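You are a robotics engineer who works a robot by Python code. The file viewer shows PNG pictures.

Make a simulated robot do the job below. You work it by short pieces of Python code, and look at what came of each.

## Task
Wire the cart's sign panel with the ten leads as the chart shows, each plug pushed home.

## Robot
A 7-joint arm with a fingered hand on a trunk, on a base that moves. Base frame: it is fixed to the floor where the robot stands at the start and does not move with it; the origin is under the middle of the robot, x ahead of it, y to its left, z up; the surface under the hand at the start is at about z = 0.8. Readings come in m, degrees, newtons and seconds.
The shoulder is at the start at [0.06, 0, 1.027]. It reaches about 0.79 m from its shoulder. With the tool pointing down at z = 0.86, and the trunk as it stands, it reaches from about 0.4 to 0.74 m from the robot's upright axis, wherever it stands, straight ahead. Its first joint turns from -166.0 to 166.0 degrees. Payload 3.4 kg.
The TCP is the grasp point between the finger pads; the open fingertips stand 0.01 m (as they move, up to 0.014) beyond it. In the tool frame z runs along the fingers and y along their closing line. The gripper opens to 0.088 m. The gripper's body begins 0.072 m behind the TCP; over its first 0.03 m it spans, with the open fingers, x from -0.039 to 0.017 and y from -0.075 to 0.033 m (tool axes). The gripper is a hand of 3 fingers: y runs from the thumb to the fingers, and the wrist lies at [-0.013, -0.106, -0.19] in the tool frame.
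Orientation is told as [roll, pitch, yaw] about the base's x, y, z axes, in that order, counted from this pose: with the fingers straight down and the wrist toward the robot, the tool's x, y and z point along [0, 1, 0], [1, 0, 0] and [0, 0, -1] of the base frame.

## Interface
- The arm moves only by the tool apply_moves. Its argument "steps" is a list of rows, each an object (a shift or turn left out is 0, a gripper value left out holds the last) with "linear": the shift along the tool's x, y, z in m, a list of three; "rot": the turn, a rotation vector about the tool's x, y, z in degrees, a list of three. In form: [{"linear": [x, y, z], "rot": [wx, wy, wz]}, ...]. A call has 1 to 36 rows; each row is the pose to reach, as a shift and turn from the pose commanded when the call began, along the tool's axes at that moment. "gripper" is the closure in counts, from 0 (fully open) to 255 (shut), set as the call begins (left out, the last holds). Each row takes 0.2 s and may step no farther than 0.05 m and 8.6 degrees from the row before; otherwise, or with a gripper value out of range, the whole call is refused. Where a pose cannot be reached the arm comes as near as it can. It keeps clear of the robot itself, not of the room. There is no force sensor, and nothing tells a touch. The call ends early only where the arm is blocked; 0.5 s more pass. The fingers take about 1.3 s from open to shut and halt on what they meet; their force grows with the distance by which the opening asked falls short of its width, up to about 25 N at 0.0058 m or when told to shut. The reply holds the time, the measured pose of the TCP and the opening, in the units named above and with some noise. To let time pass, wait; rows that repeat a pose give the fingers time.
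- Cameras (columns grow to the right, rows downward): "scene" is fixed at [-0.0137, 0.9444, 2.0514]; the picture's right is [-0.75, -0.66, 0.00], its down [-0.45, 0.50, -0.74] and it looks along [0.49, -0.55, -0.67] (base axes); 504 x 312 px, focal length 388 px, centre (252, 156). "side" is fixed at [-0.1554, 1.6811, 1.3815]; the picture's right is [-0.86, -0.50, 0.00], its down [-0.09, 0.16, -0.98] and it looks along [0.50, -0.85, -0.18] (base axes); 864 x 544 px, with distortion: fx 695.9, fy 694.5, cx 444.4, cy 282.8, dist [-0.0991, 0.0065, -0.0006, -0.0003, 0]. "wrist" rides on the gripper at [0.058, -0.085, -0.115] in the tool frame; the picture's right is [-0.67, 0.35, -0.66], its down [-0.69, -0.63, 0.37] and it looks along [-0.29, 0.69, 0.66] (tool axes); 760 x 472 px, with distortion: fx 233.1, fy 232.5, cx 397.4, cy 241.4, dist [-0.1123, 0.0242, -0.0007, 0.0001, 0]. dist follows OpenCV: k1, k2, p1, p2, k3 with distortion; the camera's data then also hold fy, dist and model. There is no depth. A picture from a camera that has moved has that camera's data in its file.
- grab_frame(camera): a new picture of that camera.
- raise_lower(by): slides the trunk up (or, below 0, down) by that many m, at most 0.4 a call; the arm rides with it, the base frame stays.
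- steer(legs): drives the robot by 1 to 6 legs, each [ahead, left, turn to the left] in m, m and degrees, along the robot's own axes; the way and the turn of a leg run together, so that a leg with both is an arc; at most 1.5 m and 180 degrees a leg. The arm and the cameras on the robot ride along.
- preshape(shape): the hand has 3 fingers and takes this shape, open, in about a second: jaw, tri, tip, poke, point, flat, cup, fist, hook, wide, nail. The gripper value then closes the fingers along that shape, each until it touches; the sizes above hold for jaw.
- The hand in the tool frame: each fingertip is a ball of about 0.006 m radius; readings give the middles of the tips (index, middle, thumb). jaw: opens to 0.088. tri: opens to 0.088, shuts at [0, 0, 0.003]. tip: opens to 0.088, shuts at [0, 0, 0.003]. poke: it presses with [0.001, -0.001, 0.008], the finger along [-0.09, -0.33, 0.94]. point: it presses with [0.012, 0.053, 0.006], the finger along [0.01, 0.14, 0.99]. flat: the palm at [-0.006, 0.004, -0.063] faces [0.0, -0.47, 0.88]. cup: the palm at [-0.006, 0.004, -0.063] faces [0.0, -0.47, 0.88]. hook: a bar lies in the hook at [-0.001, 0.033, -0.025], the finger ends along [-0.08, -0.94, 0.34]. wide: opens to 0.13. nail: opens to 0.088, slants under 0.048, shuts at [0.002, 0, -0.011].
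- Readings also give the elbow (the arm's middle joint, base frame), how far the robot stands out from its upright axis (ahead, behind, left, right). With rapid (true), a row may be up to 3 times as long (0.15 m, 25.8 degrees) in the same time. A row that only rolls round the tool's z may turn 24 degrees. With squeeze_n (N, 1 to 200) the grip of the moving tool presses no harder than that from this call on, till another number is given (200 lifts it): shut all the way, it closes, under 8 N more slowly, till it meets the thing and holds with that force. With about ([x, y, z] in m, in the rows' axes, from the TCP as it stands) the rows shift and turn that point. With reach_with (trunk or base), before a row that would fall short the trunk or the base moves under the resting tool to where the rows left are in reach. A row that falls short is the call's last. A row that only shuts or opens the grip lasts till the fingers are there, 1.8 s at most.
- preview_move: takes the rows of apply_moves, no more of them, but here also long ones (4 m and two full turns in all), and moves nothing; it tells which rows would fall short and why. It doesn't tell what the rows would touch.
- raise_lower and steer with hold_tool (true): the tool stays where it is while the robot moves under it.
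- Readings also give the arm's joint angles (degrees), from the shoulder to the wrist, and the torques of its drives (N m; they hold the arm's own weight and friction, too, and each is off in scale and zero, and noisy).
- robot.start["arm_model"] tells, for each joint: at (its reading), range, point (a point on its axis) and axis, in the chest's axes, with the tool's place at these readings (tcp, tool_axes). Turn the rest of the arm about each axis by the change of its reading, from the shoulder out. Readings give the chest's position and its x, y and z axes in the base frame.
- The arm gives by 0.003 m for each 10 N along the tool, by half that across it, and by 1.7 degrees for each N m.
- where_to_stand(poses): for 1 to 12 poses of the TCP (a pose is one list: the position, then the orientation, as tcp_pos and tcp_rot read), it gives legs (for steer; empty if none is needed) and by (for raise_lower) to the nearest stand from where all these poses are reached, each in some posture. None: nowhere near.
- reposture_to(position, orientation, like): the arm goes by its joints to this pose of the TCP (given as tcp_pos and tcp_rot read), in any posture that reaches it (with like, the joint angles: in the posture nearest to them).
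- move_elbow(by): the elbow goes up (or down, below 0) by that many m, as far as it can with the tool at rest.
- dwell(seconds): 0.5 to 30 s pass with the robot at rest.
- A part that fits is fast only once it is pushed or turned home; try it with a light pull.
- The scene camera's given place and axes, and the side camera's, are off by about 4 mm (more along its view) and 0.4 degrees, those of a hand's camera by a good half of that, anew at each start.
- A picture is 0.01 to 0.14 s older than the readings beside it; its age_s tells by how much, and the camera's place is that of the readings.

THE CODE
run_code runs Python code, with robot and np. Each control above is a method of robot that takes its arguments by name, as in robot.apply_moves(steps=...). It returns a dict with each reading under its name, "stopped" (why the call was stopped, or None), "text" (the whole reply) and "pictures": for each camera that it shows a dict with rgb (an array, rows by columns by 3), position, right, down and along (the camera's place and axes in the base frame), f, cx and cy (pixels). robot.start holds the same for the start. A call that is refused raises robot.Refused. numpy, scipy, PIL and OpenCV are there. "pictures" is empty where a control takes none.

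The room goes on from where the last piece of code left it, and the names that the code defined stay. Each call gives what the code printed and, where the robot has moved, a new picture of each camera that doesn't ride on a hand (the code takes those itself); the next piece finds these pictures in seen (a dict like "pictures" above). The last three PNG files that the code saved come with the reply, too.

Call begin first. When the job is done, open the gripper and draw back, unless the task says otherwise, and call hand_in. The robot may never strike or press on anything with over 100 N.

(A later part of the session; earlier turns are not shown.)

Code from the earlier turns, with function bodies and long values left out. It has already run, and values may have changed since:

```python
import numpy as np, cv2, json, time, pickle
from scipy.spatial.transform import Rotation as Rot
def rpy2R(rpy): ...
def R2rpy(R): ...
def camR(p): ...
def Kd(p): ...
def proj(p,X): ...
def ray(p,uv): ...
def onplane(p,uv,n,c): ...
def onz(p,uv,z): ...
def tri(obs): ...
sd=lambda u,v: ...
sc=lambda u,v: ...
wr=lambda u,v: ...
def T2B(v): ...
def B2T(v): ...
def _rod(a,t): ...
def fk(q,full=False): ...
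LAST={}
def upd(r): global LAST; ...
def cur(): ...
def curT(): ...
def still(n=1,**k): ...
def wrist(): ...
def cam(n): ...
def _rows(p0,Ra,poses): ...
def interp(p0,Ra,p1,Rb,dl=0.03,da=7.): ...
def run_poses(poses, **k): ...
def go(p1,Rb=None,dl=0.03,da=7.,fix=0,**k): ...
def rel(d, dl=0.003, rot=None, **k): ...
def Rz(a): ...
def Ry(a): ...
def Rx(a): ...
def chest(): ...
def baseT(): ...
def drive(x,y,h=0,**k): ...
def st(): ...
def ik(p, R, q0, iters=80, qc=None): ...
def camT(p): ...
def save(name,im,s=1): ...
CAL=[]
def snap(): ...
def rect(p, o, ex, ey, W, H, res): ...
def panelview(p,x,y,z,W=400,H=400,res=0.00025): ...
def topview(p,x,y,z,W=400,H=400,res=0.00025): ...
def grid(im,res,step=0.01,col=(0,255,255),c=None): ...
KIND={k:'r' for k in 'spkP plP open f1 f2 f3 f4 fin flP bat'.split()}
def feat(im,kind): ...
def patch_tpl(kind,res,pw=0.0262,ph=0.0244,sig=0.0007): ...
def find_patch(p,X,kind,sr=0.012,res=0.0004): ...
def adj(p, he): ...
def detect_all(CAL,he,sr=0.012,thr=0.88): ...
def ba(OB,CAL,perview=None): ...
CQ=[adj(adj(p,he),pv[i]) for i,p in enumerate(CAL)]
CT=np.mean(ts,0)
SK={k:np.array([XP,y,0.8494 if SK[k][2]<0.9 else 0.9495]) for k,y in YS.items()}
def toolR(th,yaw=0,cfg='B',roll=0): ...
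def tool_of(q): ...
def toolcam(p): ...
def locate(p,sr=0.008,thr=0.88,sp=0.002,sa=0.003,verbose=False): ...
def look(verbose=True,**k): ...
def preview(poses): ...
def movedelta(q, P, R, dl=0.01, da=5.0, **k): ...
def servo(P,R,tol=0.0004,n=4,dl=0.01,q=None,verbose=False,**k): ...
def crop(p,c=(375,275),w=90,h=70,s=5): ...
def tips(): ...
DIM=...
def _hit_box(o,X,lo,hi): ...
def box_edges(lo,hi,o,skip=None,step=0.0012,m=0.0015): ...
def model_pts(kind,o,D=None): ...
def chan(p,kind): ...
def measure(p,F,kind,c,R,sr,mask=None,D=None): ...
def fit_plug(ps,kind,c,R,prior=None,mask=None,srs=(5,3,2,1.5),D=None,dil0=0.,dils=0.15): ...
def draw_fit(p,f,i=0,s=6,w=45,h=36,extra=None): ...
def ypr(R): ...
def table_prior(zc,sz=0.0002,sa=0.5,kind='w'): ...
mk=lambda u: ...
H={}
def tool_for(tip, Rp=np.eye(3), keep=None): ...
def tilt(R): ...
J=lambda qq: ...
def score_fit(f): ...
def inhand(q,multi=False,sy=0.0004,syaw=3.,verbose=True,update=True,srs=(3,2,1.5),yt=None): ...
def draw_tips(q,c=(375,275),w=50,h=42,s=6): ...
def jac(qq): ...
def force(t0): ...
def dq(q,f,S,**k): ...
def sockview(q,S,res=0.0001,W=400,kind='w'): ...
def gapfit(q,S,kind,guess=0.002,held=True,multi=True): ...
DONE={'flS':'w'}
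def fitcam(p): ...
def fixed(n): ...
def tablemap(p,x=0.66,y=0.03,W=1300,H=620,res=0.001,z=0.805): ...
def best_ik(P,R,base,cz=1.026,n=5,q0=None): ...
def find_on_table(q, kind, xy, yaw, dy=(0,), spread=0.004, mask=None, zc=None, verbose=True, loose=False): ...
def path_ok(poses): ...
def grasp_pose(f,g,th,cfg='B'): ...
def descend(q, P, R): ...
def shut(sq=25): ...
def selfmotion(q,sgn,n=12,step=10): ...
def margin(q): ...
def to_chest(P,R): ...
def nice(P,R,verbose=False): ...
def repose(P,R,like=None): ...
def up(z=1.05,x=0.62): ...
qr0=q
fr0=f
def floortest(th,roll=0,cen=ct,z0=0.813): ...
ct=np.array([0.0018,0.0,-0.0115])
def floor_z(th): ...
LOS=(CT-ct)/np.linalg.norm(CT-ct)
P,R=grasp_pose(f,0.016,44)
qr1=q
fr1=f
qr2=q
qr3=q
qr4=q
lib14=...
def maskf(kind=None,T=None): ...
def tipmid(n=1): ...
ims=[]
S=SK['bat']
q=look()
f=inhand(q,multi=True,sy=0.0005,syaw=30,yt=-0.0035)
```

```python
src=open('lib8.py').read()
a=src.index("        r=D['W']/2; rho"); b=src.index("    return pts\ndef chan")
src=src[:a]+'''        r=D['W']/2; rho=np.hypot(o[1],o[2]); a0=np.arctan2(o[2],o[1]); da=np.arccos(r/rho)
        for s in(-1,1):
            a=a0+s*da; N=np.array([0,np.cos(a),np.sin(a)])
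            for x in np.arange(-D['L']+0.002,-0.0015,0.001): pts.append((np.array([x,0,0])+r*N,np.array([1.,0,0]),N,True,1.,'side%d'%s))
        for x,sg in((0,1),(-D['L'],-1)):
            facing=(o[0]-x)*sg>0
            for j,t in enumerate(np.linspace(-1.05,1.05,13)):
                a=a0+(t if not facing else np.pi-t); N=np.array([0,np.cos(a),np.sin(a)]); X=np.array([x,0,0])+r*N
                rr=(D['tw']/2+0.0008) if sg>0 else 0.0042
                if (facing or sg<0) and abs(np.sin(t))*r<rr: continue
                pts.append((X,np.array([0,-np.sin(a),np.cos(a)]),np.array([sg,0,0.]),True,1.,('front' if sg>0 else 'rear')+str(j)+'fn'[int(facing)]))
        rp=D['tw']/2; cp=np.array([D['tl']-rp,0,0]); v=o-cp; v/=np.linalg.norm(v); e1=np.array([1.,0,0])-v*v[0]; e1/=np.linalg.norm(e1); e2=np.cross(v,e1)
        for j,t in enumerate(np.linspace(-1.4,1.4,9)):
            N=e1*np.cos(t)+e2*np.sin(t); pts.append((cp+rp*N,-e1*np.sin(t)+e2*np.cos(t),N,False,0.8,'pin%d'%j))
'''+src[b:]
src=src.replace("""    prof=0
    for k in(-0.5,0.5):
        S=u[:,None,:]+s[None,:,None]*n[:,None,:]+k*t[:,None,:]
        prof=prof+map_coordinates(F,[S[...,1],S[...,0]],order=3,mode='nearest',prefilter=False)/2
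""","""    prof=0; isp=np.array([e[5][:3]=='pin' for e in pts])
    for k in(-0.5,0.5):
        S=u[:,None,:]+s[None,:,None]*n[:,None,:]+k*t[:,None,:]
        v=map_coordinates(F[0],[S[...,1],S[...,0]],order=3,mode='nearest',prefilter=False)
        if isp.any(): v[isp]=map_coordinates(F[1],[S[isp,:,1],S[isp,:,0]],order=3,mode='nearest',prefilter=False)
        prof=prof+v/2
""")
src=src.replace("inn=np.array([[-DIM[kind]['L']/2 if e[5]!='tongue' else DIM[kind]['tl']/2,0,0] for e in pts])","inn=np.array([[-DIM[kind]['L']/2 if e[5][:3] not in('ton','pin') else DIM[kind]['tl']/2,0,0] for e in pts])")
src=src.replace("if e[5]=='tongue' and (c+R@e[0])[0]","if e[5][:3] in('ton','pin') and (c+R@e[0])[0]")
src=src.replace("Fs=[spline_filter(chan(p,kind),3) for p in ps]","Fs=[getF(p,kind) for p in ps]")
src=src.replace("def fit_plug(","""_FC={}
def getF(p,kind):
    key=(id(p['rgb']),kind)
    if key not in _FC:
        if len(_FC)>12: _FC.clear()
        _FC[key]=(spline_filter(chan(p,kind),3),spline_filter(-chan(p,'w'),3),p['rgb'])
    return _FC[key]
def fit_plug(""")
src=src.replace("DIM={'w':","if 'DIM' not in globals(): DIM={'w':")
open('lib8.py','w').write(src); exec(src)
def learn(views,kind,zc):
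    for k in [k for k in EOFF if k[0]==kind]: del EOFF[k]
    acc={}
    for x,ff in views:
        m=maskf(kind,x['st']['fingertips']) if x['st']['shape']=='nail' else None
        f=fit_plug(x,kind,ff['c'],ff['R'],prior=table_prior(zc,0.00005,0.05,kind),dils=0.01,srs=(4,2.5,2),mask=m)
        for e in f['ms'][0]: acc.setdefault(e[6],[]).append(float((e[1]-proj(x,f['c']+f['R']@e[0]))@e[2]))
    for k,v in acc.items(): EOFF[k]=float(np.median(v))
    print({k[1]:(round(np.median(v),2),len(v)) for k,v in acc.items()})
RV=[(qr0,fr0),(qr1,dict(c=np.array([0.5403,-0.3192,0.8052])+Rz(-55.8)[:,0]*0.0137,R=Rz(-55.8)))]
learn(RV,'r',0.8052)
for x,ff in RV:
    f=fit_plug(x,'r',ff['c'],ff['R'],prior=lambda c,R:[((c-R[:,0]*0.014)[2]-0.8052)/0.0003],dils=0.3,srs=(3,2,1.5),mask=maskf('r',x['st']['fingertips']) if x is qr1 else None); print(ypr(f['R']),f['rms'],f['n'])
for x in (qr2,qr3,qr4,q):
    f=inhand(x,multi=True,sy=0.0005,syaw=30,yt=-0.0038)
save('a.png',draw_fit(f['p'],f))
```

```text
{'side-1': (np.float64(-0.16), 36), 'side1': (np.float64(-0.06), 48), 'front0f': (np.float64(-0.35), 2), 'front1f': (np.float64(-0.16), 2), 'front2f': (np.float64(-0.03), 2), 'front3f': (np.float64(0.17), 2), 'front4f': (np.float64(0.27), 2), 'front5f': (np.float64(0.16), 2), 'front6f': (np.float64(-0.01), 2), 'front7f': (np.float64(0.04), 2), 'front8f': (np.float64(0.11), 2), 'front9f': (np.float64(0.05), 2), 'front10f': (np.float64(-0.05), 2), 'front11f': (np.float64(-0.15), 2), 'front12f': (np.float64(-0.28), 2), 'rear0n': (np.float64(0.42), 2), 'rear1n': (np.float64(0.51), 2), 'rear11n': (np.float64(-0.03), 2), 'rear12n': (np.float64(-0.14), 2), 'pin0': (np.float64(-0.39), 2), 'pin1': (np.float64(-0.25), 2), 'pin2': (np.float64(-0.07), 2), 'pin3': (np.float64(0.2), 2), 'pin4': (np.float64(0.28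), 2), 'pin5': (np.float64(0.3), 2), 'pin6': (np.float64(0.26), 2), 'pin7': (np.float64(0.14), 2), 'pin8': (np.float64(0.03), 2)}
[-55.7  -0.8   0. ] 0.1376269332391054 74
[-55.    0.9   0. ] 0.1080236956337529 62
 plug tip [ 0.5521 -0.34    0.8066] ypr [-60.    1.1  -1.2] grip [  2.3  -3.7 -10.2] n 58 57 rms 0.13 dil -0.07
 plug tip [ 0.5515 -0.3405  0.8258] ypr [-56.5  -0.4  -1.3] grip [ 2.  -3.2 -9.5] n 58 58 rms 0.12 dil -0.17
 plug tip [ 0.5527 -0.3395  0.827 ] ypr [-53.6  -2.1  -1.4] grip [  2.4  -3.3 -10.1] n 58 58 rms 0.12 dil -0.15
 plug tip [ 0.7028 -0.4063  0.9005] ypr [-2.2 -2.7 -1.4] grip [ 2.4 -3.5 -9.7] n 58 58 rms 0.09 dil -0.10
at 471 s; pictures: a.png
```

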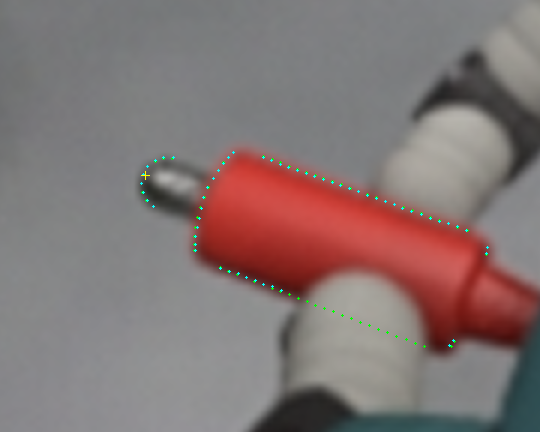

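```python
lib15=r'''
def rigid_tip(q): return q['tcp']+q['R']@(H['c']+H['R'][:,0]*DIM[H['kind']]['tl'])
def measure_hand(n=2,syaw=30,sy=0.0005):
    ys=H.setdefault('ys',[]); fs=[]
    for i in range(n):
        q=look(False); ys.append(tipmid()[1]); H['yt']=float(np.mean(ys[-6:]))+H.get('yb',0.0002)
        fs.append(inhand(q,sy=sy,syaw=syaw,verbose=(i==n-1)))
    H['c']=np.mean([f['c'] for f in fs],0); H['R']=Rot.from_matrix(np.array([f['R'] for f in fs])).mean().as_matrix()
    return q,fs[-1]
def lineup(S,d=0.03,q=None,dl=0.012):
    P,R=tool_for(S-[d,0,0]); q=servo(P,R,q=q,n=2,tol=0.0015,dl=dl)
    q,f=measure_hand(2); print(' tilt',round(tilt(tool_for(S)[1]),1),'rpy',R2rpy(tool_for(S)[1]).round(1),'tips',tips()[[0,2]].ravel())
    return q,f
def near(S,q,d=0.003):
    P,R=tool_for(S-[d+0.004,0,0]); q=servo(P,R,q=q,n=1,dl=0.005)
    P,R=tool_for(S-[d,0,0]); q=servo(P,R,q=q,n=5,tol=0.00045,dl=0.003)
    print(' near',((rigid_tip(q)-S)*1000).round(1),q['nob'])
    return q
def draw_rigid(q,S,**k):
    f=dict(kind=H['kind'],c=q['tcp']+q['R']@H['c'],R=q['R']@H['R']); return draw_fit(q,f,i=None,extra=[S],**k)
def push(S,q,t0,n,step=0.002,fmax=16,lat=0.5):
    ims=[]
    for i in range(n):
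        e=S-rigid_tip(q); e[0]=0; e=np.clip(e*lat,-0.0005,0.0005)
        rel(e+[step,0,0],0.001); q=look(False); F=force(t0)
        print(' ',i,'rigid tip',((rigid_tip(q)-S)*1000).round(1),'F',F.round(1),(tips()[[0,2]].ravel()*1000).round(1),len(q['nob'])); ims.append(draw_rigid(q,S,s=5,w=42,h=32))
        if F[0]>fmax: break
    return q,ims
def sheet(ims,cols=4):
    ims=list(ims)
    while len(ims)%cols and len(ims)>cols: ims.append(np.zeros_like(ims[0]))
    return np.vstack([np.hstack(ims[i:i+cols]) for i in range(0,len(ims),cols)])
'''
open('lib15.py','w').write(lib15); exec(lib15)
H['ys']=[-0.0038,-0.0044,-0.0035,-0.0042]
q,f=lineup(S,0.03,q); st()
q=near(S,q); im0=draw_rigid(q,S,s=5,w=42,h=32)
rel([0.0005,0,0]); q=look(False); t0=np.array(LAST['joint torques'])
q,ims=push(S,q,t0,3)
save('a.png',sheet([im0]+ims))
```

```text
plug tip [ 0.7706 -0.4012  0.8495] ypr [ 1.7  1.5 -1.3] grip [ 2.  -3.5 -9.9] n 59 59 rms 0.10 dil -0.11
 tilt 42.5 rpy [ 42.5   0.  -89.4] tips [ 0.0034  0.0051 -0.0101  0.0022 -0.014  -0.011 ]
t 473.7 tcpT [ 0.7483 -0.4051  0.8415] rpyT [ 41.1   0.1 -87.6] w 0.0046 q [-36.3, 62.4, -56.6, 93.8, 20.6, 7.8, 98.2] base [ 0.112 -0.271 -0.05 ] chestz 1.0169
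 near [-3.   0.2 -0.1] ['bat', 'rL', 'rI']
  0 rigid tip [-0.9 -0.  -0.4] F [-1.2  0.6  1.3] [  3.4   5.1 -10.1   2.2 -14.  -11. ] 3
  1 rigid tip [ 0.9 -0.8  0.3] F [0.1 0.8 1.1] [  3.4   5.1 -10.1   2.2 -14.  -11. ] 2
  2 rigid tip [ 2.2 -0.7  0.1] F [1.5 1.9 1.7] [  3.4   5.1 -10.1   1.5 -13.8 -11. ] 2
at 482 s; pictures: scene, side, a.png
```

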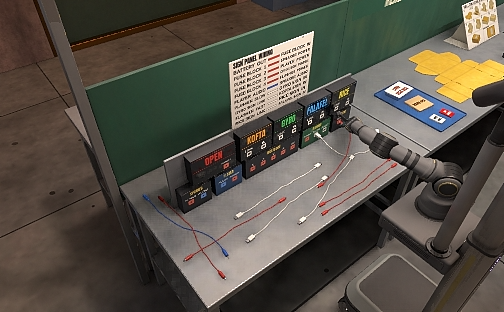

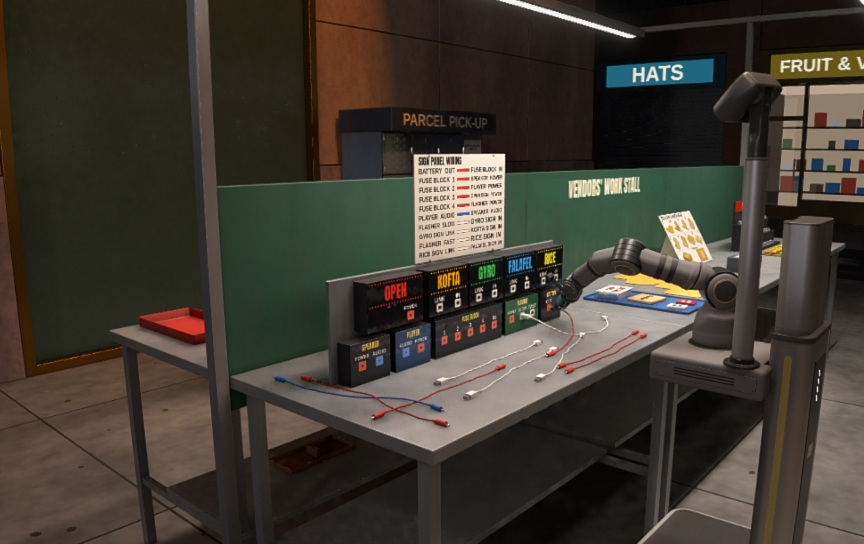

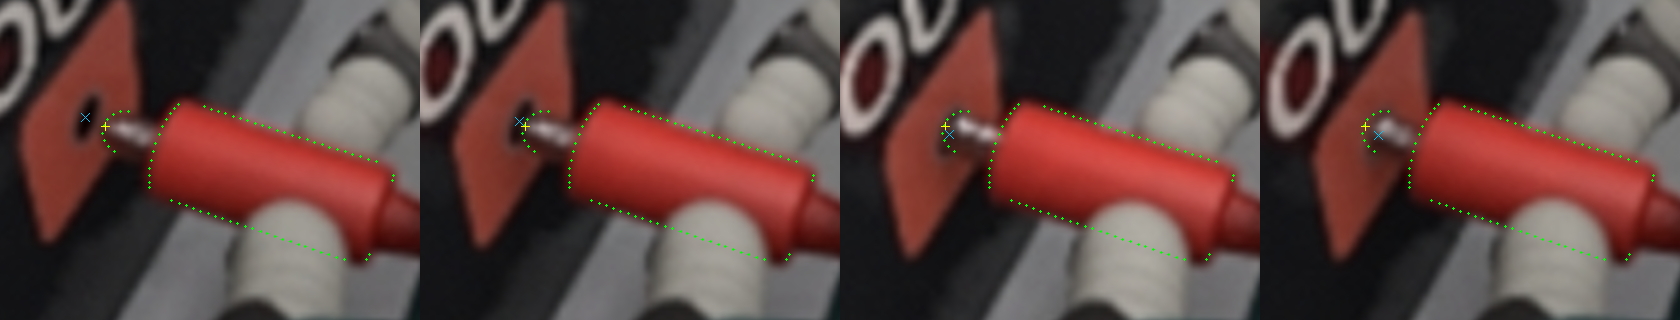

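```python
q,ims=push(S,q,t0,8,fmax=15)
save('a.png',sheet(ims))
```

```text
0 rigid tip [ 3.2 -1.   0. ] F [3.1 2.4 2. ] [  3.2   5.7 -10.3   1.5 -13.8 -11. ] 2
  1 rigid tip [ 4.2 -0.8 -0.1] F [4.6 3.2 1. ] [  3.2   5.7 -10.3   1.5 -13.8 -11. ] 2
  2 rigid tip [ 5.4 -0.2 -0.5] F [6.3 4.  1.7] [  3.2   5.7 -10.3   2.4 -13.2 -11.9] 2
  3 rigid tip [7.3 0.2 0.1] F [8.4 3.8 3. ] [  3.2   5.7 -10.3   1.9 -13.9 -12.2] 2
  4 rigid tip [10.1  0.3 -0.2] F [6.6 3.3 2.2] [  3.2   5.7 -10.3   1.9 -13.9 -12.2] 2
  5 rigid tip [11.2  0.   0. ] F [8.4 3.  2.5] [  3.2   5.7 -10.3   1.9 -13.9 -12.2] 2
  6 rigid tip [11.4 -0.  -0. ] F [12.9  2.1  1.8] [  3.2   5.7 -10.3   1.9 -13.9 -12.2] 2
  7 rigid tip [12.1  0.3  0.6] F [14.5  0.1  2.1] [  3.2   5.7 -10.3   0.5 -12.6 -12. ] 2
at 491 s; pictures: scene, side, a.png
```

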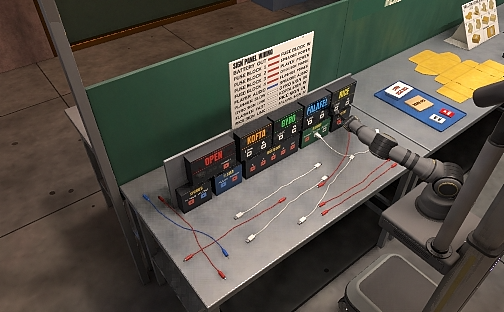

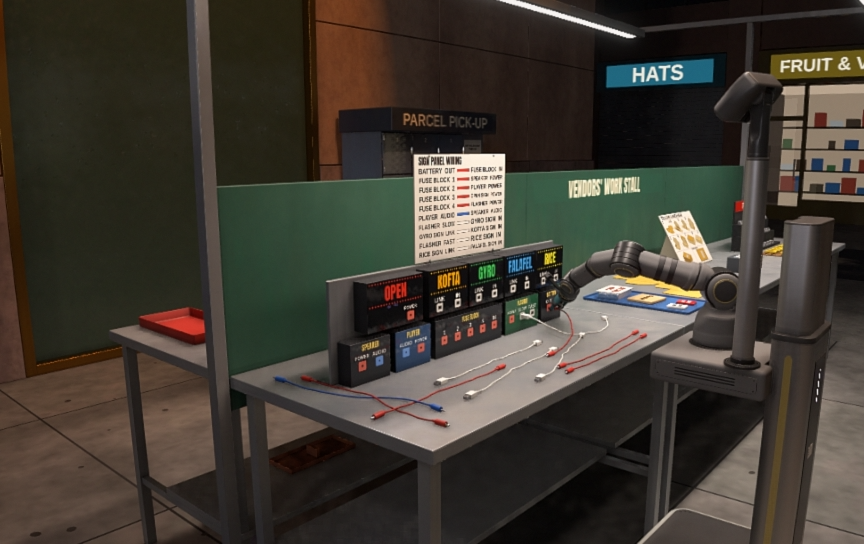

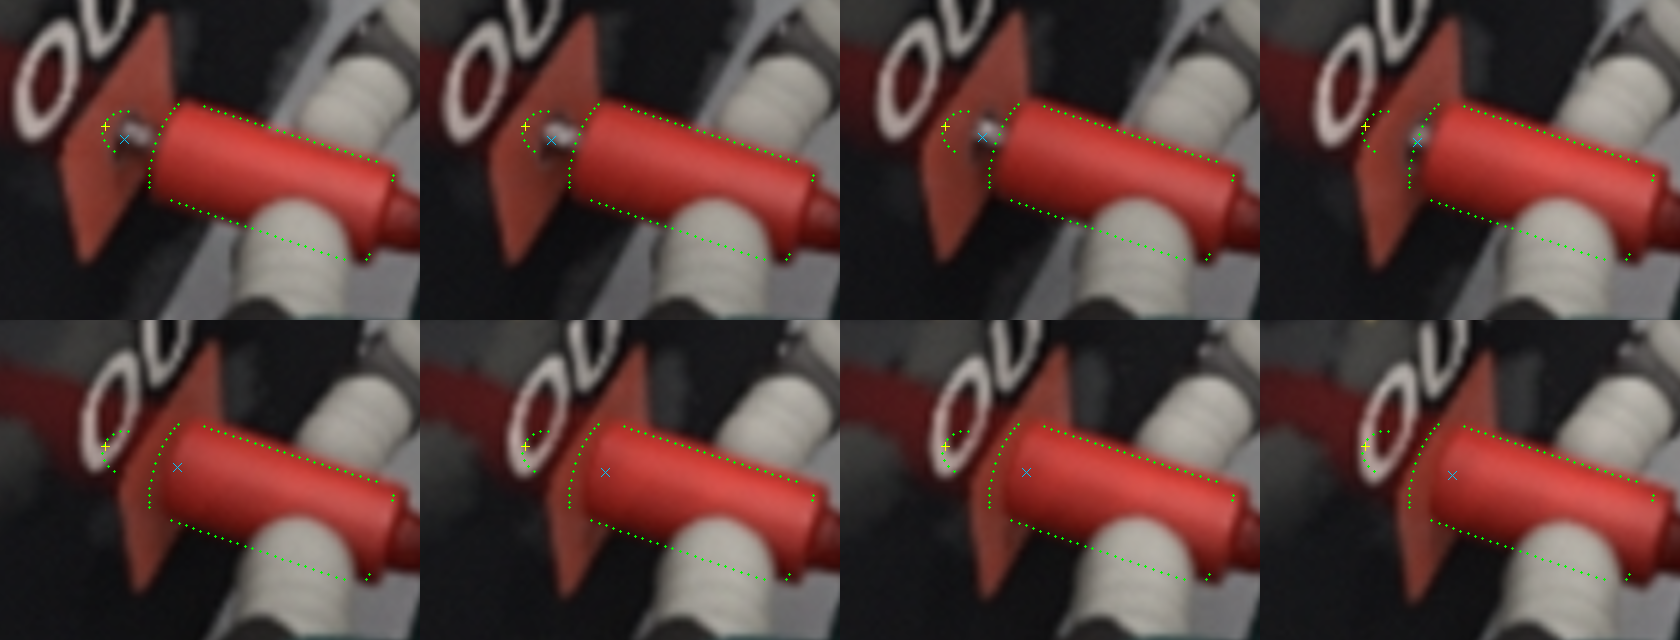

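```python
def gp(q,S,held=True,multi=False,tag=''):
    f=gapfit(q,S,KIND[[k for k in SK if SK[k] is S][0]],0.0005,held=held,multi=multi); print(' ',tag,'gap %.2f'%(f['gap']*1000),ypr(f['R']),f['n'],f['inl'],'F',force(t0).round(1)); return f
f=gp(q,S,multi=True); ims=[draw_fit(q,f,s=5,w=42,h=32)]
for d in [0.002,0.002,-0.007,-0.004,-0.002,-0.002,-0.0015]:
    rel([d,0,0],0.001); q=look(False); f=gp(q,S,tag=d)
    if force(t0)[0]<-4: break
ims.append(draw_fit(q,f,s=5,w=42,h=32))
still(1,gripper=175); rel([-0.02,0,0.018],0.005); q=look(); f=gp(q,S,held=False); ims.append(draw_fit(q,f,s=5,w=42,h=32)); ims.append(draw_fit(q,f,i=None,s=5,w=42,h=32))
save('a.png',sheet(ims))
go([0.68,-0.38,0.95],toolR(40,20)); go([0.62,-0.25,1.0],toolR(20,60)); q=look()
save('b.png',tablemap(q,x=0.6,y=-0.15,W=900,H=500))
```

```text
gap -0.19 [-0.4  0.4 -0. ] 40 39 F [14.5  0.1  2.1]
  0.002 gap -0.20 [-0.2  0.5 -0. ] 40 40 F [16.6  0.4  2.2]
  0.002 gap -0.15 [ 1.  -0.2 -0. ] 41 39 F [17.7  0.4  2.4]
  -0.007 gap -0.27 [ 1.  -0.4 -0. ] 41 40 F [3.7 2.3 1.2]
  -0.004 gap -0.04 [ 0.5  0.2 -0. ] 41 40 F [-0.2  2.5  0.9]
  -0.002 gap 0.06 [-1.2 -0.4  0. ] 40 38 F [-3.   4.4  1.4]
  -0.002 gap 0.21 [-1.4 -0.7  0. ] 41 40 F [-9.1  5.   2.2]
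loc ['rL', 'rI'] rms 0.01 dP [ 0.3 -0.7  0.2] dR [-0.06 -0.    0.03]
   gap 0.01 [-1.4 -1.8  0. ] 58 57 F [-0.1  0.1 -0.1]
loc ['f3', 'f4', 'fin', 'flP', 'flF', 'gL', 'gI', 'faL', 'faI', 'rL'] rms 0.03 dP [-1.6 -0.3  0.6] dR [-0.02 -0.03  0.07]
at 507 s; pictures: scene, side, a.png, b.png
```

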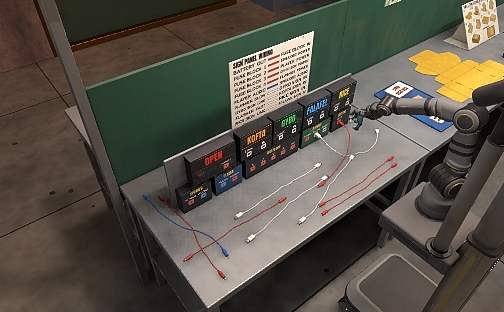

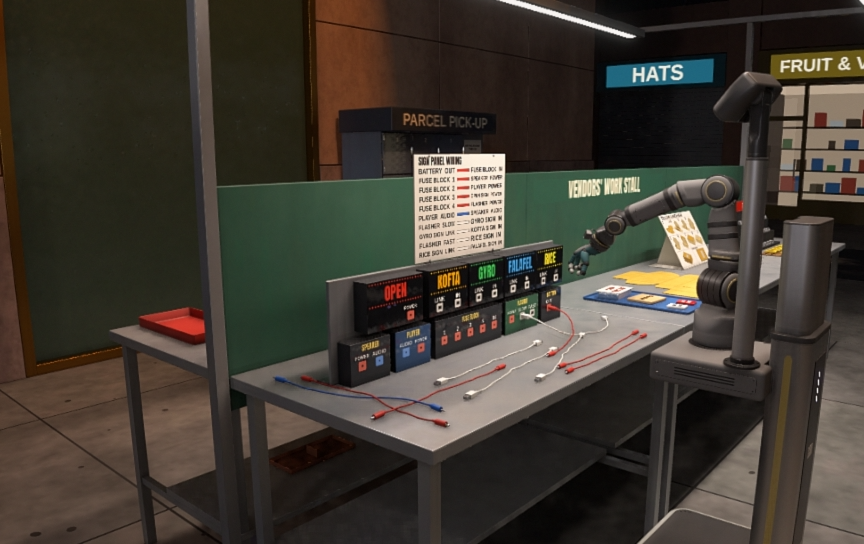

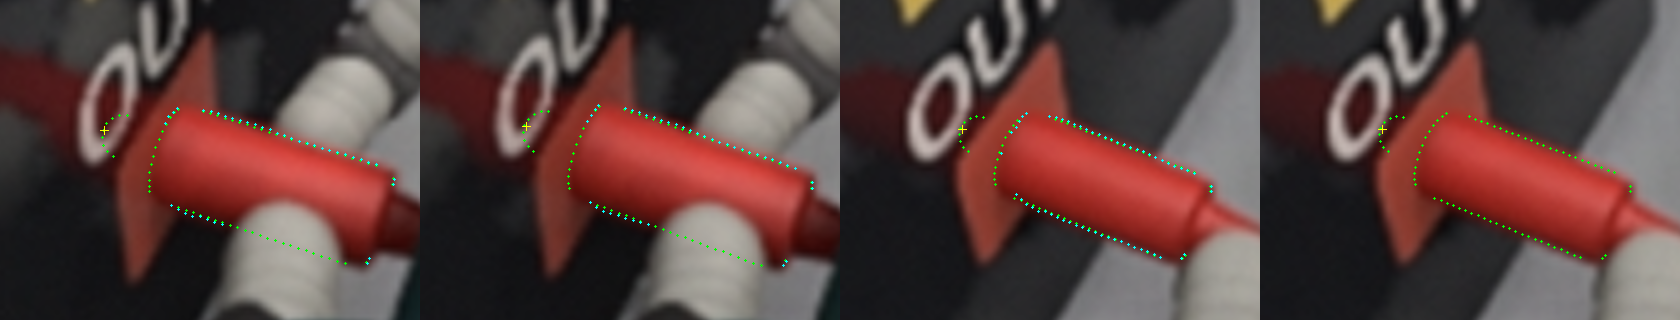

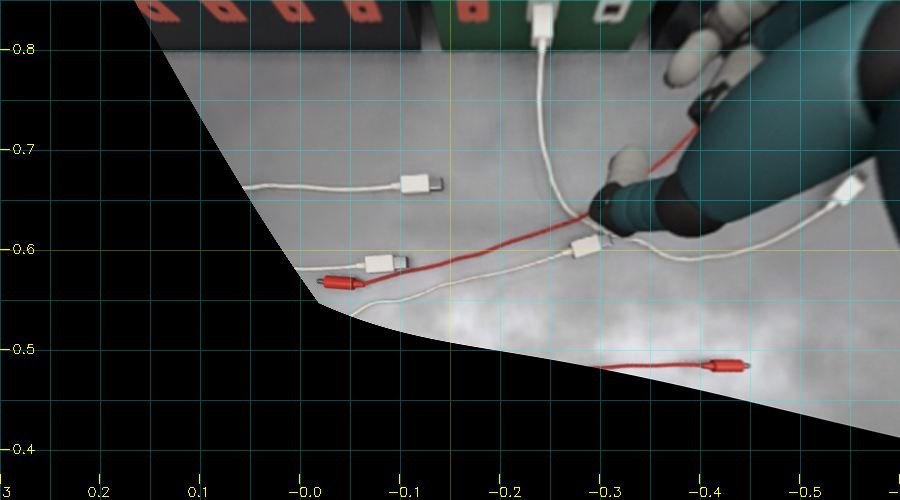

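```python
DONE['bat']='r'
lib16=r'''
def prelook(kind,xy,yaw,th=44,back=0.035,repo=True,opening=175,dy=(0,10,-10),**k):
    R=toolR(th,yaw); P=np.array([xy[0],xy[1],0.807])-R@ct; los=(CT-ct)/np.linalg.norm(CT-ct); Pp=P+R@los*back
    if repo:
        Ph=Pp+[0,0,0.17]; Ph[0]=min(Ph[0],0.66)
        lk=nice(P,R)
        if lk is not None:
            p_,R_=to_chest(Ph,R); lk2,e=ik(p_,R_,lk); lk=lk2 if e<0.002 else lk
        repose(Ph,R,lk)
        go(Pp+[0,0,0.03],R,gripper=opening)
    go(Pp,R,dl=0.015,gripper=opening); q=look(); st()
    f=find_on_table(q,kind,xy,yaw,dy=dy,**k)
    return q,f
def landing(q,f,g=0.018,half=0.019,res=0.0003):
    m=f['mid']; im=topview(q,m[0],m[1],0.803,432,432,res); G=f['c']-f['R'][:,0]*g; y=np.cross([0,0,1.],f['R'][:,0])
    for s in(-1,1):
        X=G+s*half*y; cv2.circle(im,(int(215.5-(X[1]-m[1])/res),int(215.5-(X[0]-m[0])/res)),int(0.0065/res),(0,255,255),1)
    return np.hstack([grid(im,res,0.02),draw_fit(q,f)])
'''
open('lib16.py','w').write(lib16); exec(lib16)
drive(0.11,0.04)
q,f=prelook('r',(0.567,-0.04),87,opening=195); print(LAST['gripper_width'],tips())
save('a.png',landing(q,f,half=0.016))
```

```text
loc ['plP', 'f1', 'f2', 'f3', 'f4', 'fin', 'flP', 'flF', 'kL', 'kI', 'gL', 'gI', 'faL', 'faI'] rms 0.04 dP [ 0.1  0.7 -0.5] dR [ 0.03 -0.07  0.11]
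t 515.5 tcpT [ 0.5421 -0.0381  0.826 ] rpyT [43.7  0.2 -2.9] w 0.0212 q [53.2, 34.5, 13.9, 119.3, 74.7, 48.2, -86.8] base [0.104 0.05  0.25 ] chestz 1.0185
 on table: mid [ 0.569  -0.0403  0.8048] ypr [86.4 -1.3 -0.1] n 70 70 rms 0.11
0.0212 [[ 0.0025  0.017  -0.0102]
 [-0.0073 -0.0028 -0.0392]
 [ 0.0016 -0.0169 -0.012 ]]
at 516 s; pictures: scene, side, a.png
```

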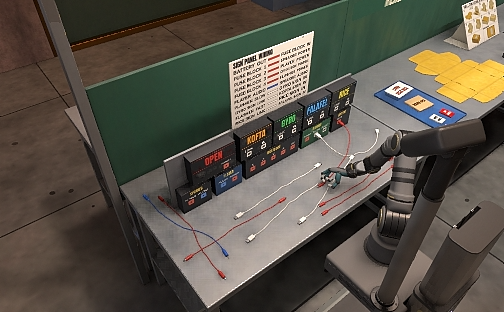

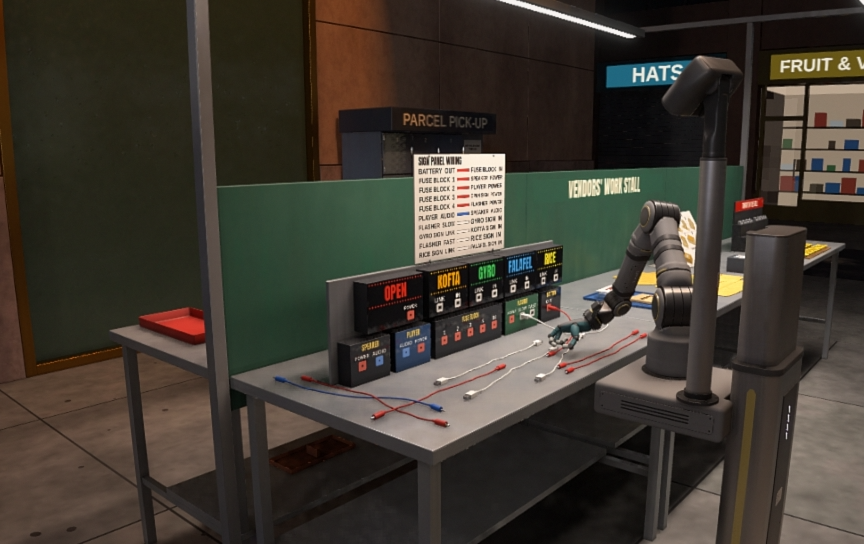

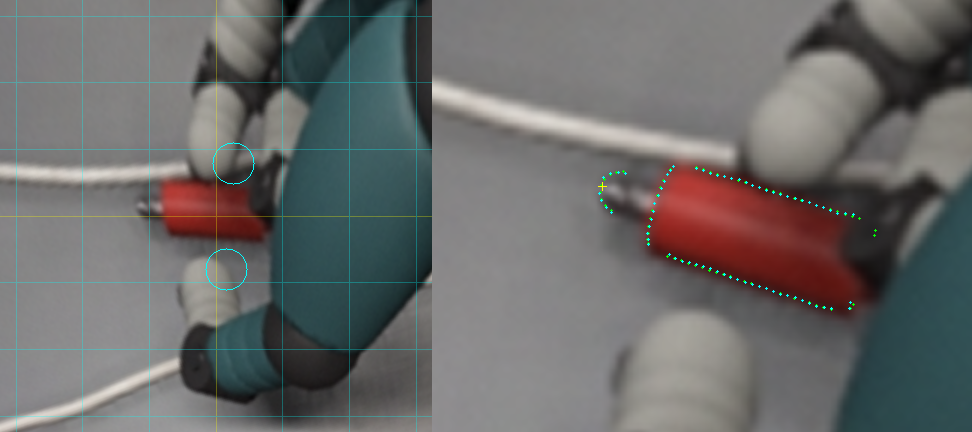

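```python
P,R=grasp_pose(f,0.014,42)
q=servo(P+[0,0,0.012],R,q=q,n=2,tol=0.001); q=servo(P+[0,0,0.0048],R,q=q,n=2,tol=0.0007,dl=0.003)
rel([-0.019,0,0],0.002); rel([0.006,0,0.003],0.003); rel([-0.008,0,0.012],0.004); q=look()
f=find_on_table(q,'r',(0.558,-0.04),87,dy=(0,12,-12))
save('a.png',landing(q,f,half=0.017))
```

```text
loc ['plP', 'open', 'f1', 'f2', 'f3', 'f4', 'fin', 'flP', 'flF', 'kL', 'kI', 'gL', 'gI', 'faL', 'faI'] rms 0.05 dP [-1.1 -0.3 -0.1] dR [-0.02 -0.15  0.14]
 on table: mid [ 0.5582 -0.0391  0.8048] ypr [86.5 -0.6 -0.1] n 64 55 rms 0.28
at 525 s; pictures: scene, side, a.png
```

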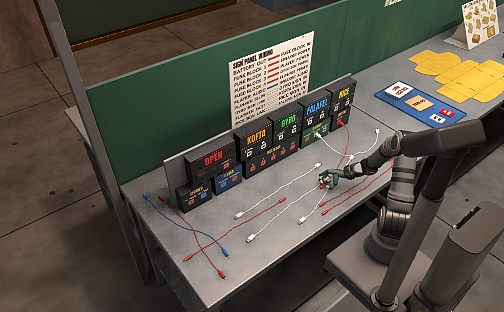

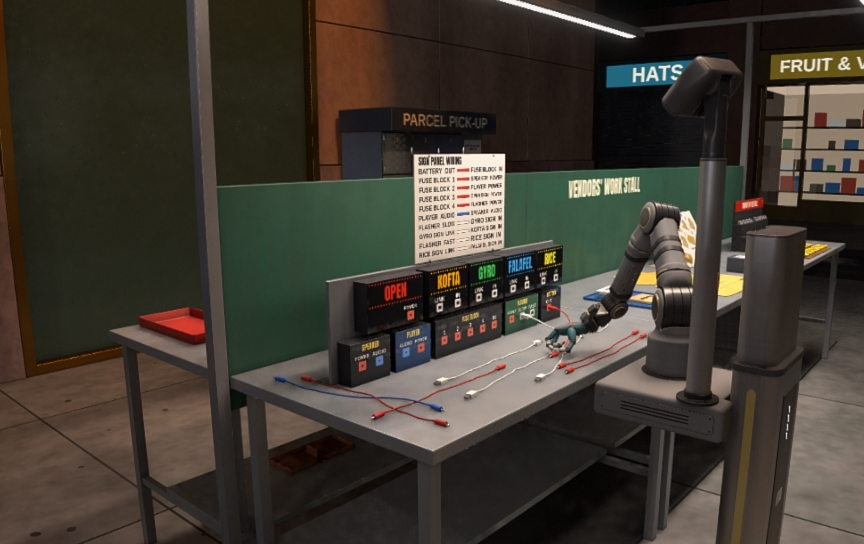

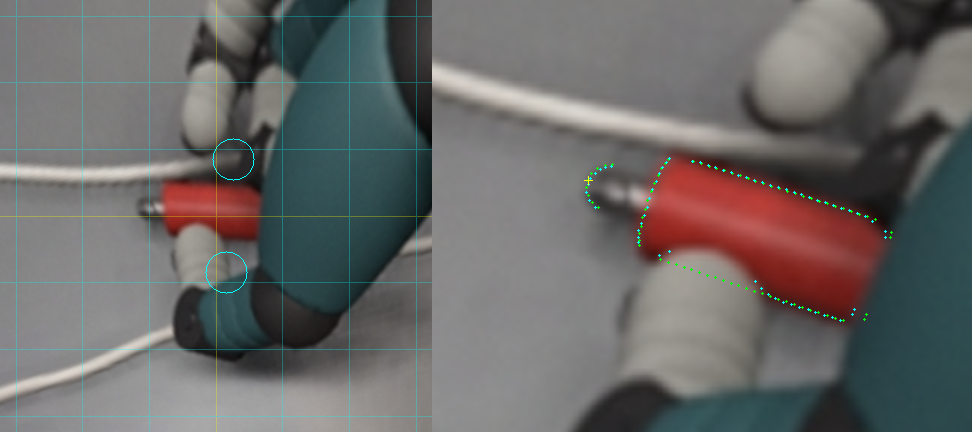

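```python
R=toolR(15,90); rel([0,0,0.02],0.01,gripper=245,squeeze_n=5)
q=look(False); q=servo(np.array([0.549,0.0,0.825])-R@ct,R,q=q,n=2,tol=0.001)
movedelta(q,np.array([0.549,0.0,0.8075])-R@ct,R,dl=0.003)
rel([0.034,0,0],0.003); rel([-0.004,0,0.03],0.006); 
q,f=prelook('r',(0.558,-0.039),87,th=42,repo=False,opening=195)
save('a.png',landing(q,f,half=0.017))
```

```text
loc ['plP', 'f1', 'f2', 'f3', 'f4', 'fin', 'flP', 'flF', 'kL', 'kI', 'gL', 'gI', 'faL', 'faI'] rms 0.03 dP [ 0.3 -0.1 -0.6] dR [ 0.02 -0.05  0.21]
t 536.8 tcpT [ 0.5373 -0.0392  0.8245] rpyT [42.2 -0.2 -2.7] w 0.021 q [55.0, 33.2, 15.0, 121.1, 74.2, 47.2, -88.5] base [0.104 0.05  0.25 ] chestz 1.017
 on table: mid [ 0.5652 -0.0398  0.8049] ypr [86.7 -0.5 -0. ] n 64 59 rms 0.19
at 537 s; pictures: scene, side, a.png
```

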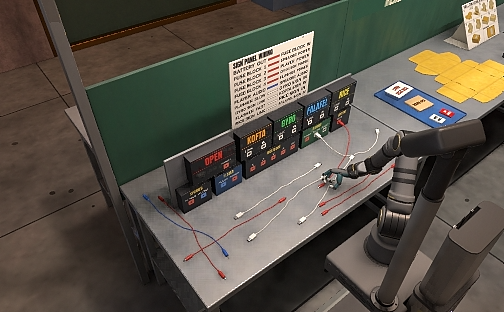

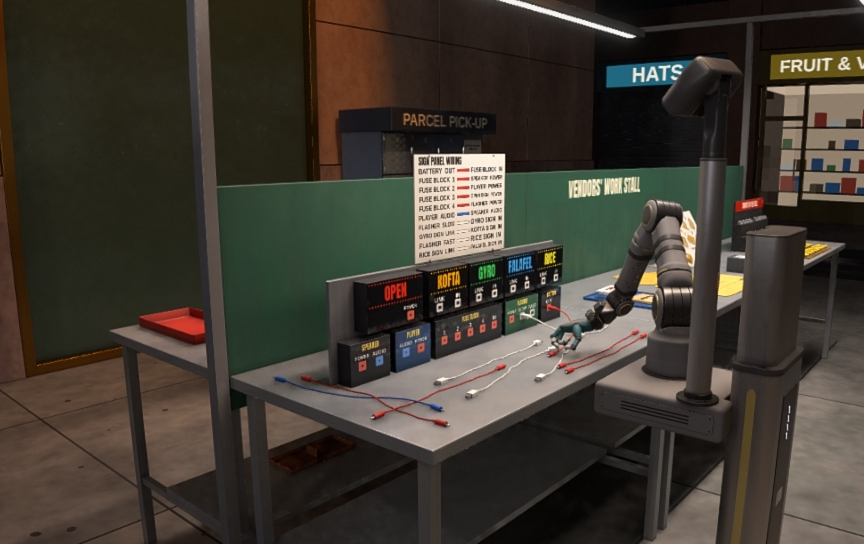

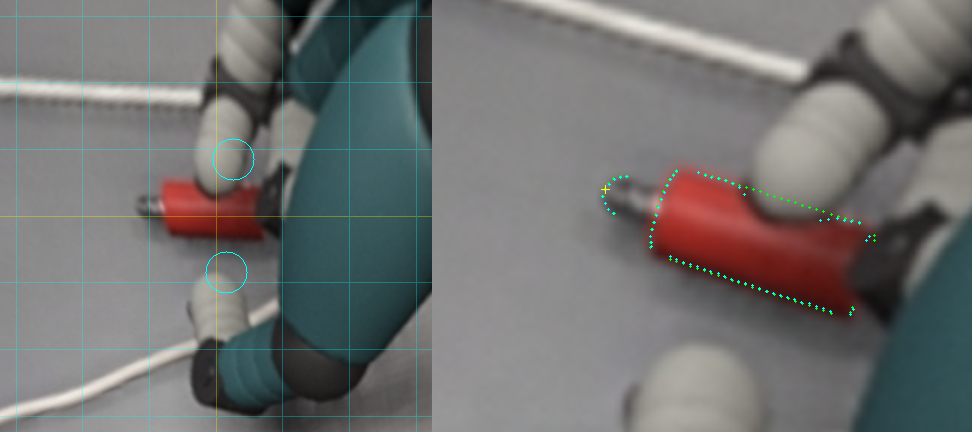

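```python
lib17=r'''
REFS=[]
def pick(q,f,g=0.017,th=42,lift=0.025,minl=None):
    k=f['kind']; P,R=grasp_pose(f,g,th)
    q=servo(P+[0,0,0.014],R,q=q,n=1)
    q=descend(q,P,R); f=find_on_table(q,k,f['mid'],f['yaw'],spread=0.003,mask=maskf(k)); REFS.append((q,f)); ims=[draw_fit(q,f,s=5,w=42,h=32)]
    H.clear(); H.update(kind=k,g=g,c=q['R'].T@(f['c']-q['tcp']),R=q['R'].T@f['R'],minl=minl or 45,ys=[])
    still(1,gripper=255,squeeze_n=8); still(2); H['ys'].append(tipmid()[1])
    rel([0,0,0.008],0.003); H['ys'].append(tipmid()[1]); still(3,gripper=255,squeeze_n=25); H['ys'].append(tipmid()[1]); rel([0,0,lift-0.008],0.005); H['ys'].append(tipmid()[1])
    H['ys']=H['ys'][-2:]; H['c']=H['c']+np.array([0,np.mean(H['ys'])-(H['c']-H['R'][:,0]*g)[1],0])
    q=look(False); H['yt']=float(np.mean(H['ys']))+0.0002; f=inhand(q,multi=True,sy=0.0005,syaw=30); ims.append(draw_fit(f['p'],f,s=5,w=42,h=32))
    T=tips(); d=(T[0]+T[2])/2-f['c']; print(' width',LAST['gripper_width'],'tips',(T[[0,2]].ravel()*1000).round(1),'pinch in plug frame',(f['R'].T@d*1000).round(1))
    H['g']=float(np.clip(-(f['R'].T@d)[0],0.008,0.025))
    return q,f,ims
'''
open('lib17.py','w').write(lib17); exec(lib17)
q,f,ims=pick(q,f); S=SK['fin']
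pp=[(np.array([0.60,-0.05,0.87]),toolR(42,70)),(np.array([0.70,-0.08,0.87]),toolR(42,0))]
t=preview(pp+[(np.array([0.78,-0.08,0.845]),toolR(42,0))]); print(t[:150])
if t.startswith('every'):
    for P,R in pp: go(P,R,dl=0.015,da=6)
    q,f=measure_hand(1); q,f=lineup(S,0.03,q); st(); ims.append(draw_fit(f['p'],f,s=5,w=42,h=32))
save('a.png',sheet(ims))
```

```text
at grasp, off by [-0.1 -0.6  0.5] 10
 on table: mid [ 0.5653 -0.0381  0.8056] ypr [74.6 -1.  -0.5] n 58 48 rms 0.26
 plug tip [ 0.5647 -0.016   0.8314] ypr [88.  -1.9 -0.3] grip [  1.8  -1.5 -10.4] n 57 57 rms 0.13 dil -0.16
 width 0.0066 tips [  2.8   7.7 -10.1   0.9 -12.  -12.7] pinch in plug frame [-17.6   0.7   0.8]
every row is in reach
fingertips at the last pose, as now bent (base frame): [[0.748, -0.224, 0.855], [0.716, -0.208, 0.877], [0.748, -0.204, 0.855]]
 plug tip [ 0.721  -0.08    0.8804] ypr [-2.5 -4.2 -0.3] grip [ 0.9 -2.1 -9.7] n 58 54 rms 0.20 dil -0.25
 plug tip [ 0.7711 -0.0808  0.8489] ypr [ 1.1 -0.5 -0.5] grip [ 0.7 -2.  -9.7] n 58 58 rms 0.12 dil -0.25
 tilt 37.6 rpy [ 37.6   0.  -89.1] tips [ 0.0036  0.0063 -0.0101  0.0016 -0.0132 -0.0113]
t 559.1 tcpT [ 0.7478 -0.0824  0.8403] rpyT [ 38.3   0.1 -88.1] w 0.0057 q [-28.7, 55.9, -45.2, 90.1, 155.1, -13.4, -45.9] base [0.104 0.05  0.25 ] chestz 1.0178
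at 559 s; pictures: scene, side, a.png
```

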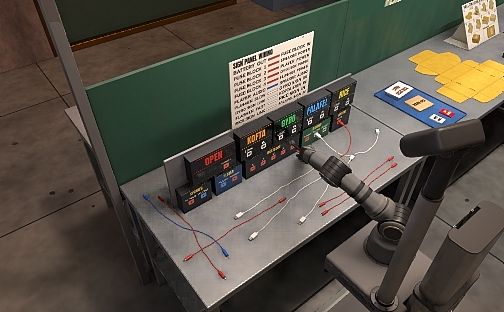

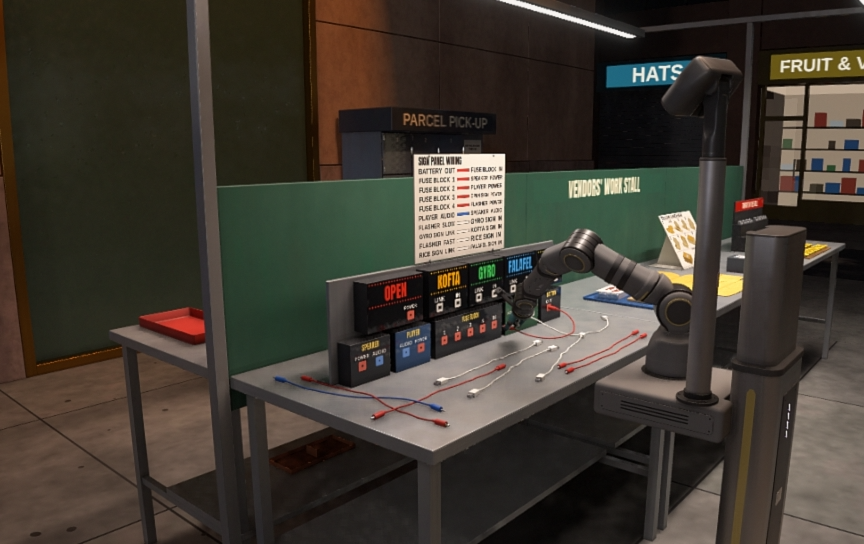

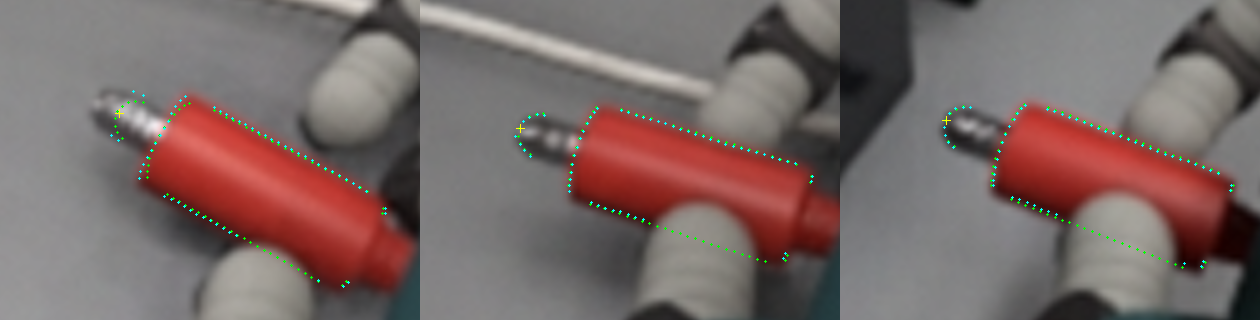

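```python
lib18=r'''
GAPOK={'r':0.0005,'w':0.001,'b':0.0006}
def insert(name,q,fmax=15,rel_open=180):
    global t0
    S=SK[name]; k=H['kind']; tl=DIM[k]['tl']; kw=dict(s=5,w=42,h=32)
    q=near(S,q); ims=[draw_rigid(q,S,**kw)]
    rel([0.0005,0,0]); q=look(False); t0=np.array(LAST['joint torques']); log=[]; ok=False
    for i in range(16):
        e=S-rigid_tip(q); e[0]=0; e=np.clip(e*0.4,-0.0004,0.0004)
        r=rel(e+[0.002,0,0],0.001); q=look(False); F=force(t0); d=rigid_tip(q)-S; log.append('%.1f:%.0f'%(d[0]*1000,F[0]))
        if len(ims)==1 and d[0]>0.003: ims.append(draw_rigid(q,S,**kw))
        if r.get('stopped') or F[0]>fmax or (d[0]>tl+0.004 and F[0]>fmax-4) or (d[0]<0.004 and F[0]>10): break
    print(' depth:force',' '.join(log),'lat',(d[1:]*1000).round(1),F.round(1))
    f=gapfit(q,S,k,0.001); print(' gap %.2f'%(f['gap']*1000),ypr(f['R']),f['n'],f['inl']); ims.append(draw_fit(q,f,**kw))
    if f['gap']<GAPOK[k] and f['inl']>22 and d[0]>tl-0.001:
        q,im=finish(name,q,rel_open); ims.append(im); ok=True
    return ok,q,ims
def finish(name,q,rel_open=180):
    S=SK[name]; k=H['kind']
    rel([-0.006,0,0],0.001)
    for i in range(7):
        rel([-0.0013,0,0],0.001); still(1); F=force(t0)
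        if F[0]<-3.5: break
    q=look(False); f=gapfit(q,S,k,0.0005,multi=False); print(' pull',F.round(1),'gap %.2f'%(f['gap']*1000),f['inl'])
    rel([0.001,0,0]); still(1,gripper=rel_open); rel([-0.018,0,0.02],0.005); q=look(False); f=gapfit(q,S,k,0.0005); print(' released: gap %.2f'%(f['gap']*1000),ypr(f['R']),f['n'],f['inl'],len(q['nob']))
    DONE[name]=k; rel([-0.03,0,0.045],0.012)
    return q,draw_fit(q,f,s=5,w=42,h=32)
'''
open('lib18.py','w').write(lib18); exec(lib18)
ok,q,ims=insert('fin',q); print(ok); st()
save('a.png',sheet(ims))
```

```text
near [-3.2 -0.2 -0.3] ['f4', 'fin', 'gI', 'faL']
 depth:force -1.0:0 0.5:2 2.6:3 4.0:5 4.3:5 5.4:10 7.7:9 8.2:11 9.5:14 13.0:11 13.1:14 14.5:19 lat [-0.1  1.2] [18.7  0.4 -3.1]
 gap 0.54 [ 0.2 -0.3 -0. ] 36 34
False
t 582.6 tcpT [ 0.7912 -0.0833  0.8422] rpyT [ 38.   -0.1 -89.5] w 0.0069 q [-13.9, 58.2, -27.7, 72.2, 139.2, -26.4, -39.0] base [0.104 0.05  0.25 ] chestz 1.0175
at 583 s; pictures: scene, side, a.png
```

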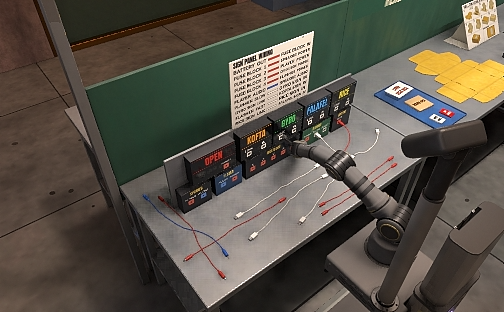

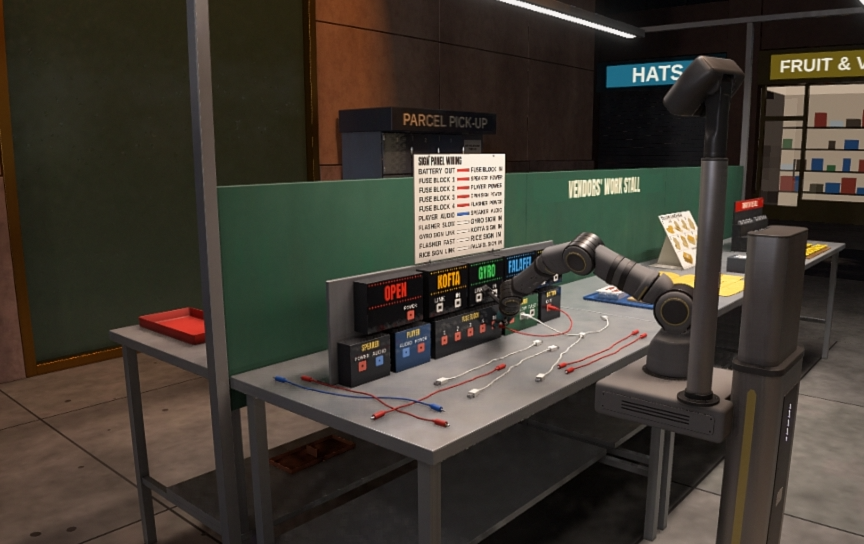

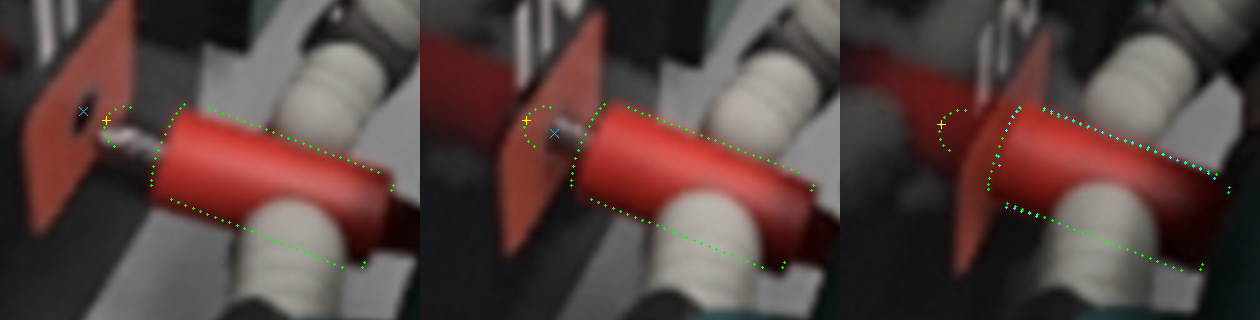

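```python
q,im=finish('fin',q)
go([0.70,-0.08,0.93],toolR(30,50)); q=look(); 
for n in ['fin','flS']:
    f=gapfit(q,SK[n],KIND[n],0.0005,held=False); print(n,'gap %.2f'%(f['gap']*1000),ypr(f['R']),f['n'],f['inl'])
go([0.62,-0.1,1.0],toolR(20,60)); q2=look()
save('a.png',np.hstack([im,crop(q,tuple(proj(q,SK['fin']).astype(int)),42,32,5)]))
save('b.png',tablemap(fixed('scene'),x=0.62,y=0.05,H=480))
```

```text
pull [-5.   2.7 -2.5] gap 0.95 39
 released: gap 1.01 [-0.1 -3.   0. ] 57 56 3
loc ['f1', 'f2', 'f3', 'f4', 'kI', 'gL', 'gI', 'faL', 'faI', 'rL', 'rI'] rms 0.07 dP [ 0.3 -0.   0.3] dR [-0.06 -0.    0.01]
fin gap 2.10 [-1.2  2.4 -0. ] 65 59
flS gap 0.21 [3.2 4.7 1.6] 35 27
loc ['f1', 'f2', 'f3', 'f4', 'flP', 'kL', 'kI', 'gL', 'gI', 'faL'] rms 0.09 dP [-0.6 -0.5  0.4] dR [ 0.01 -0.07  0.15]
at 600 s; pictures: scene, side, a.png, b.png
```

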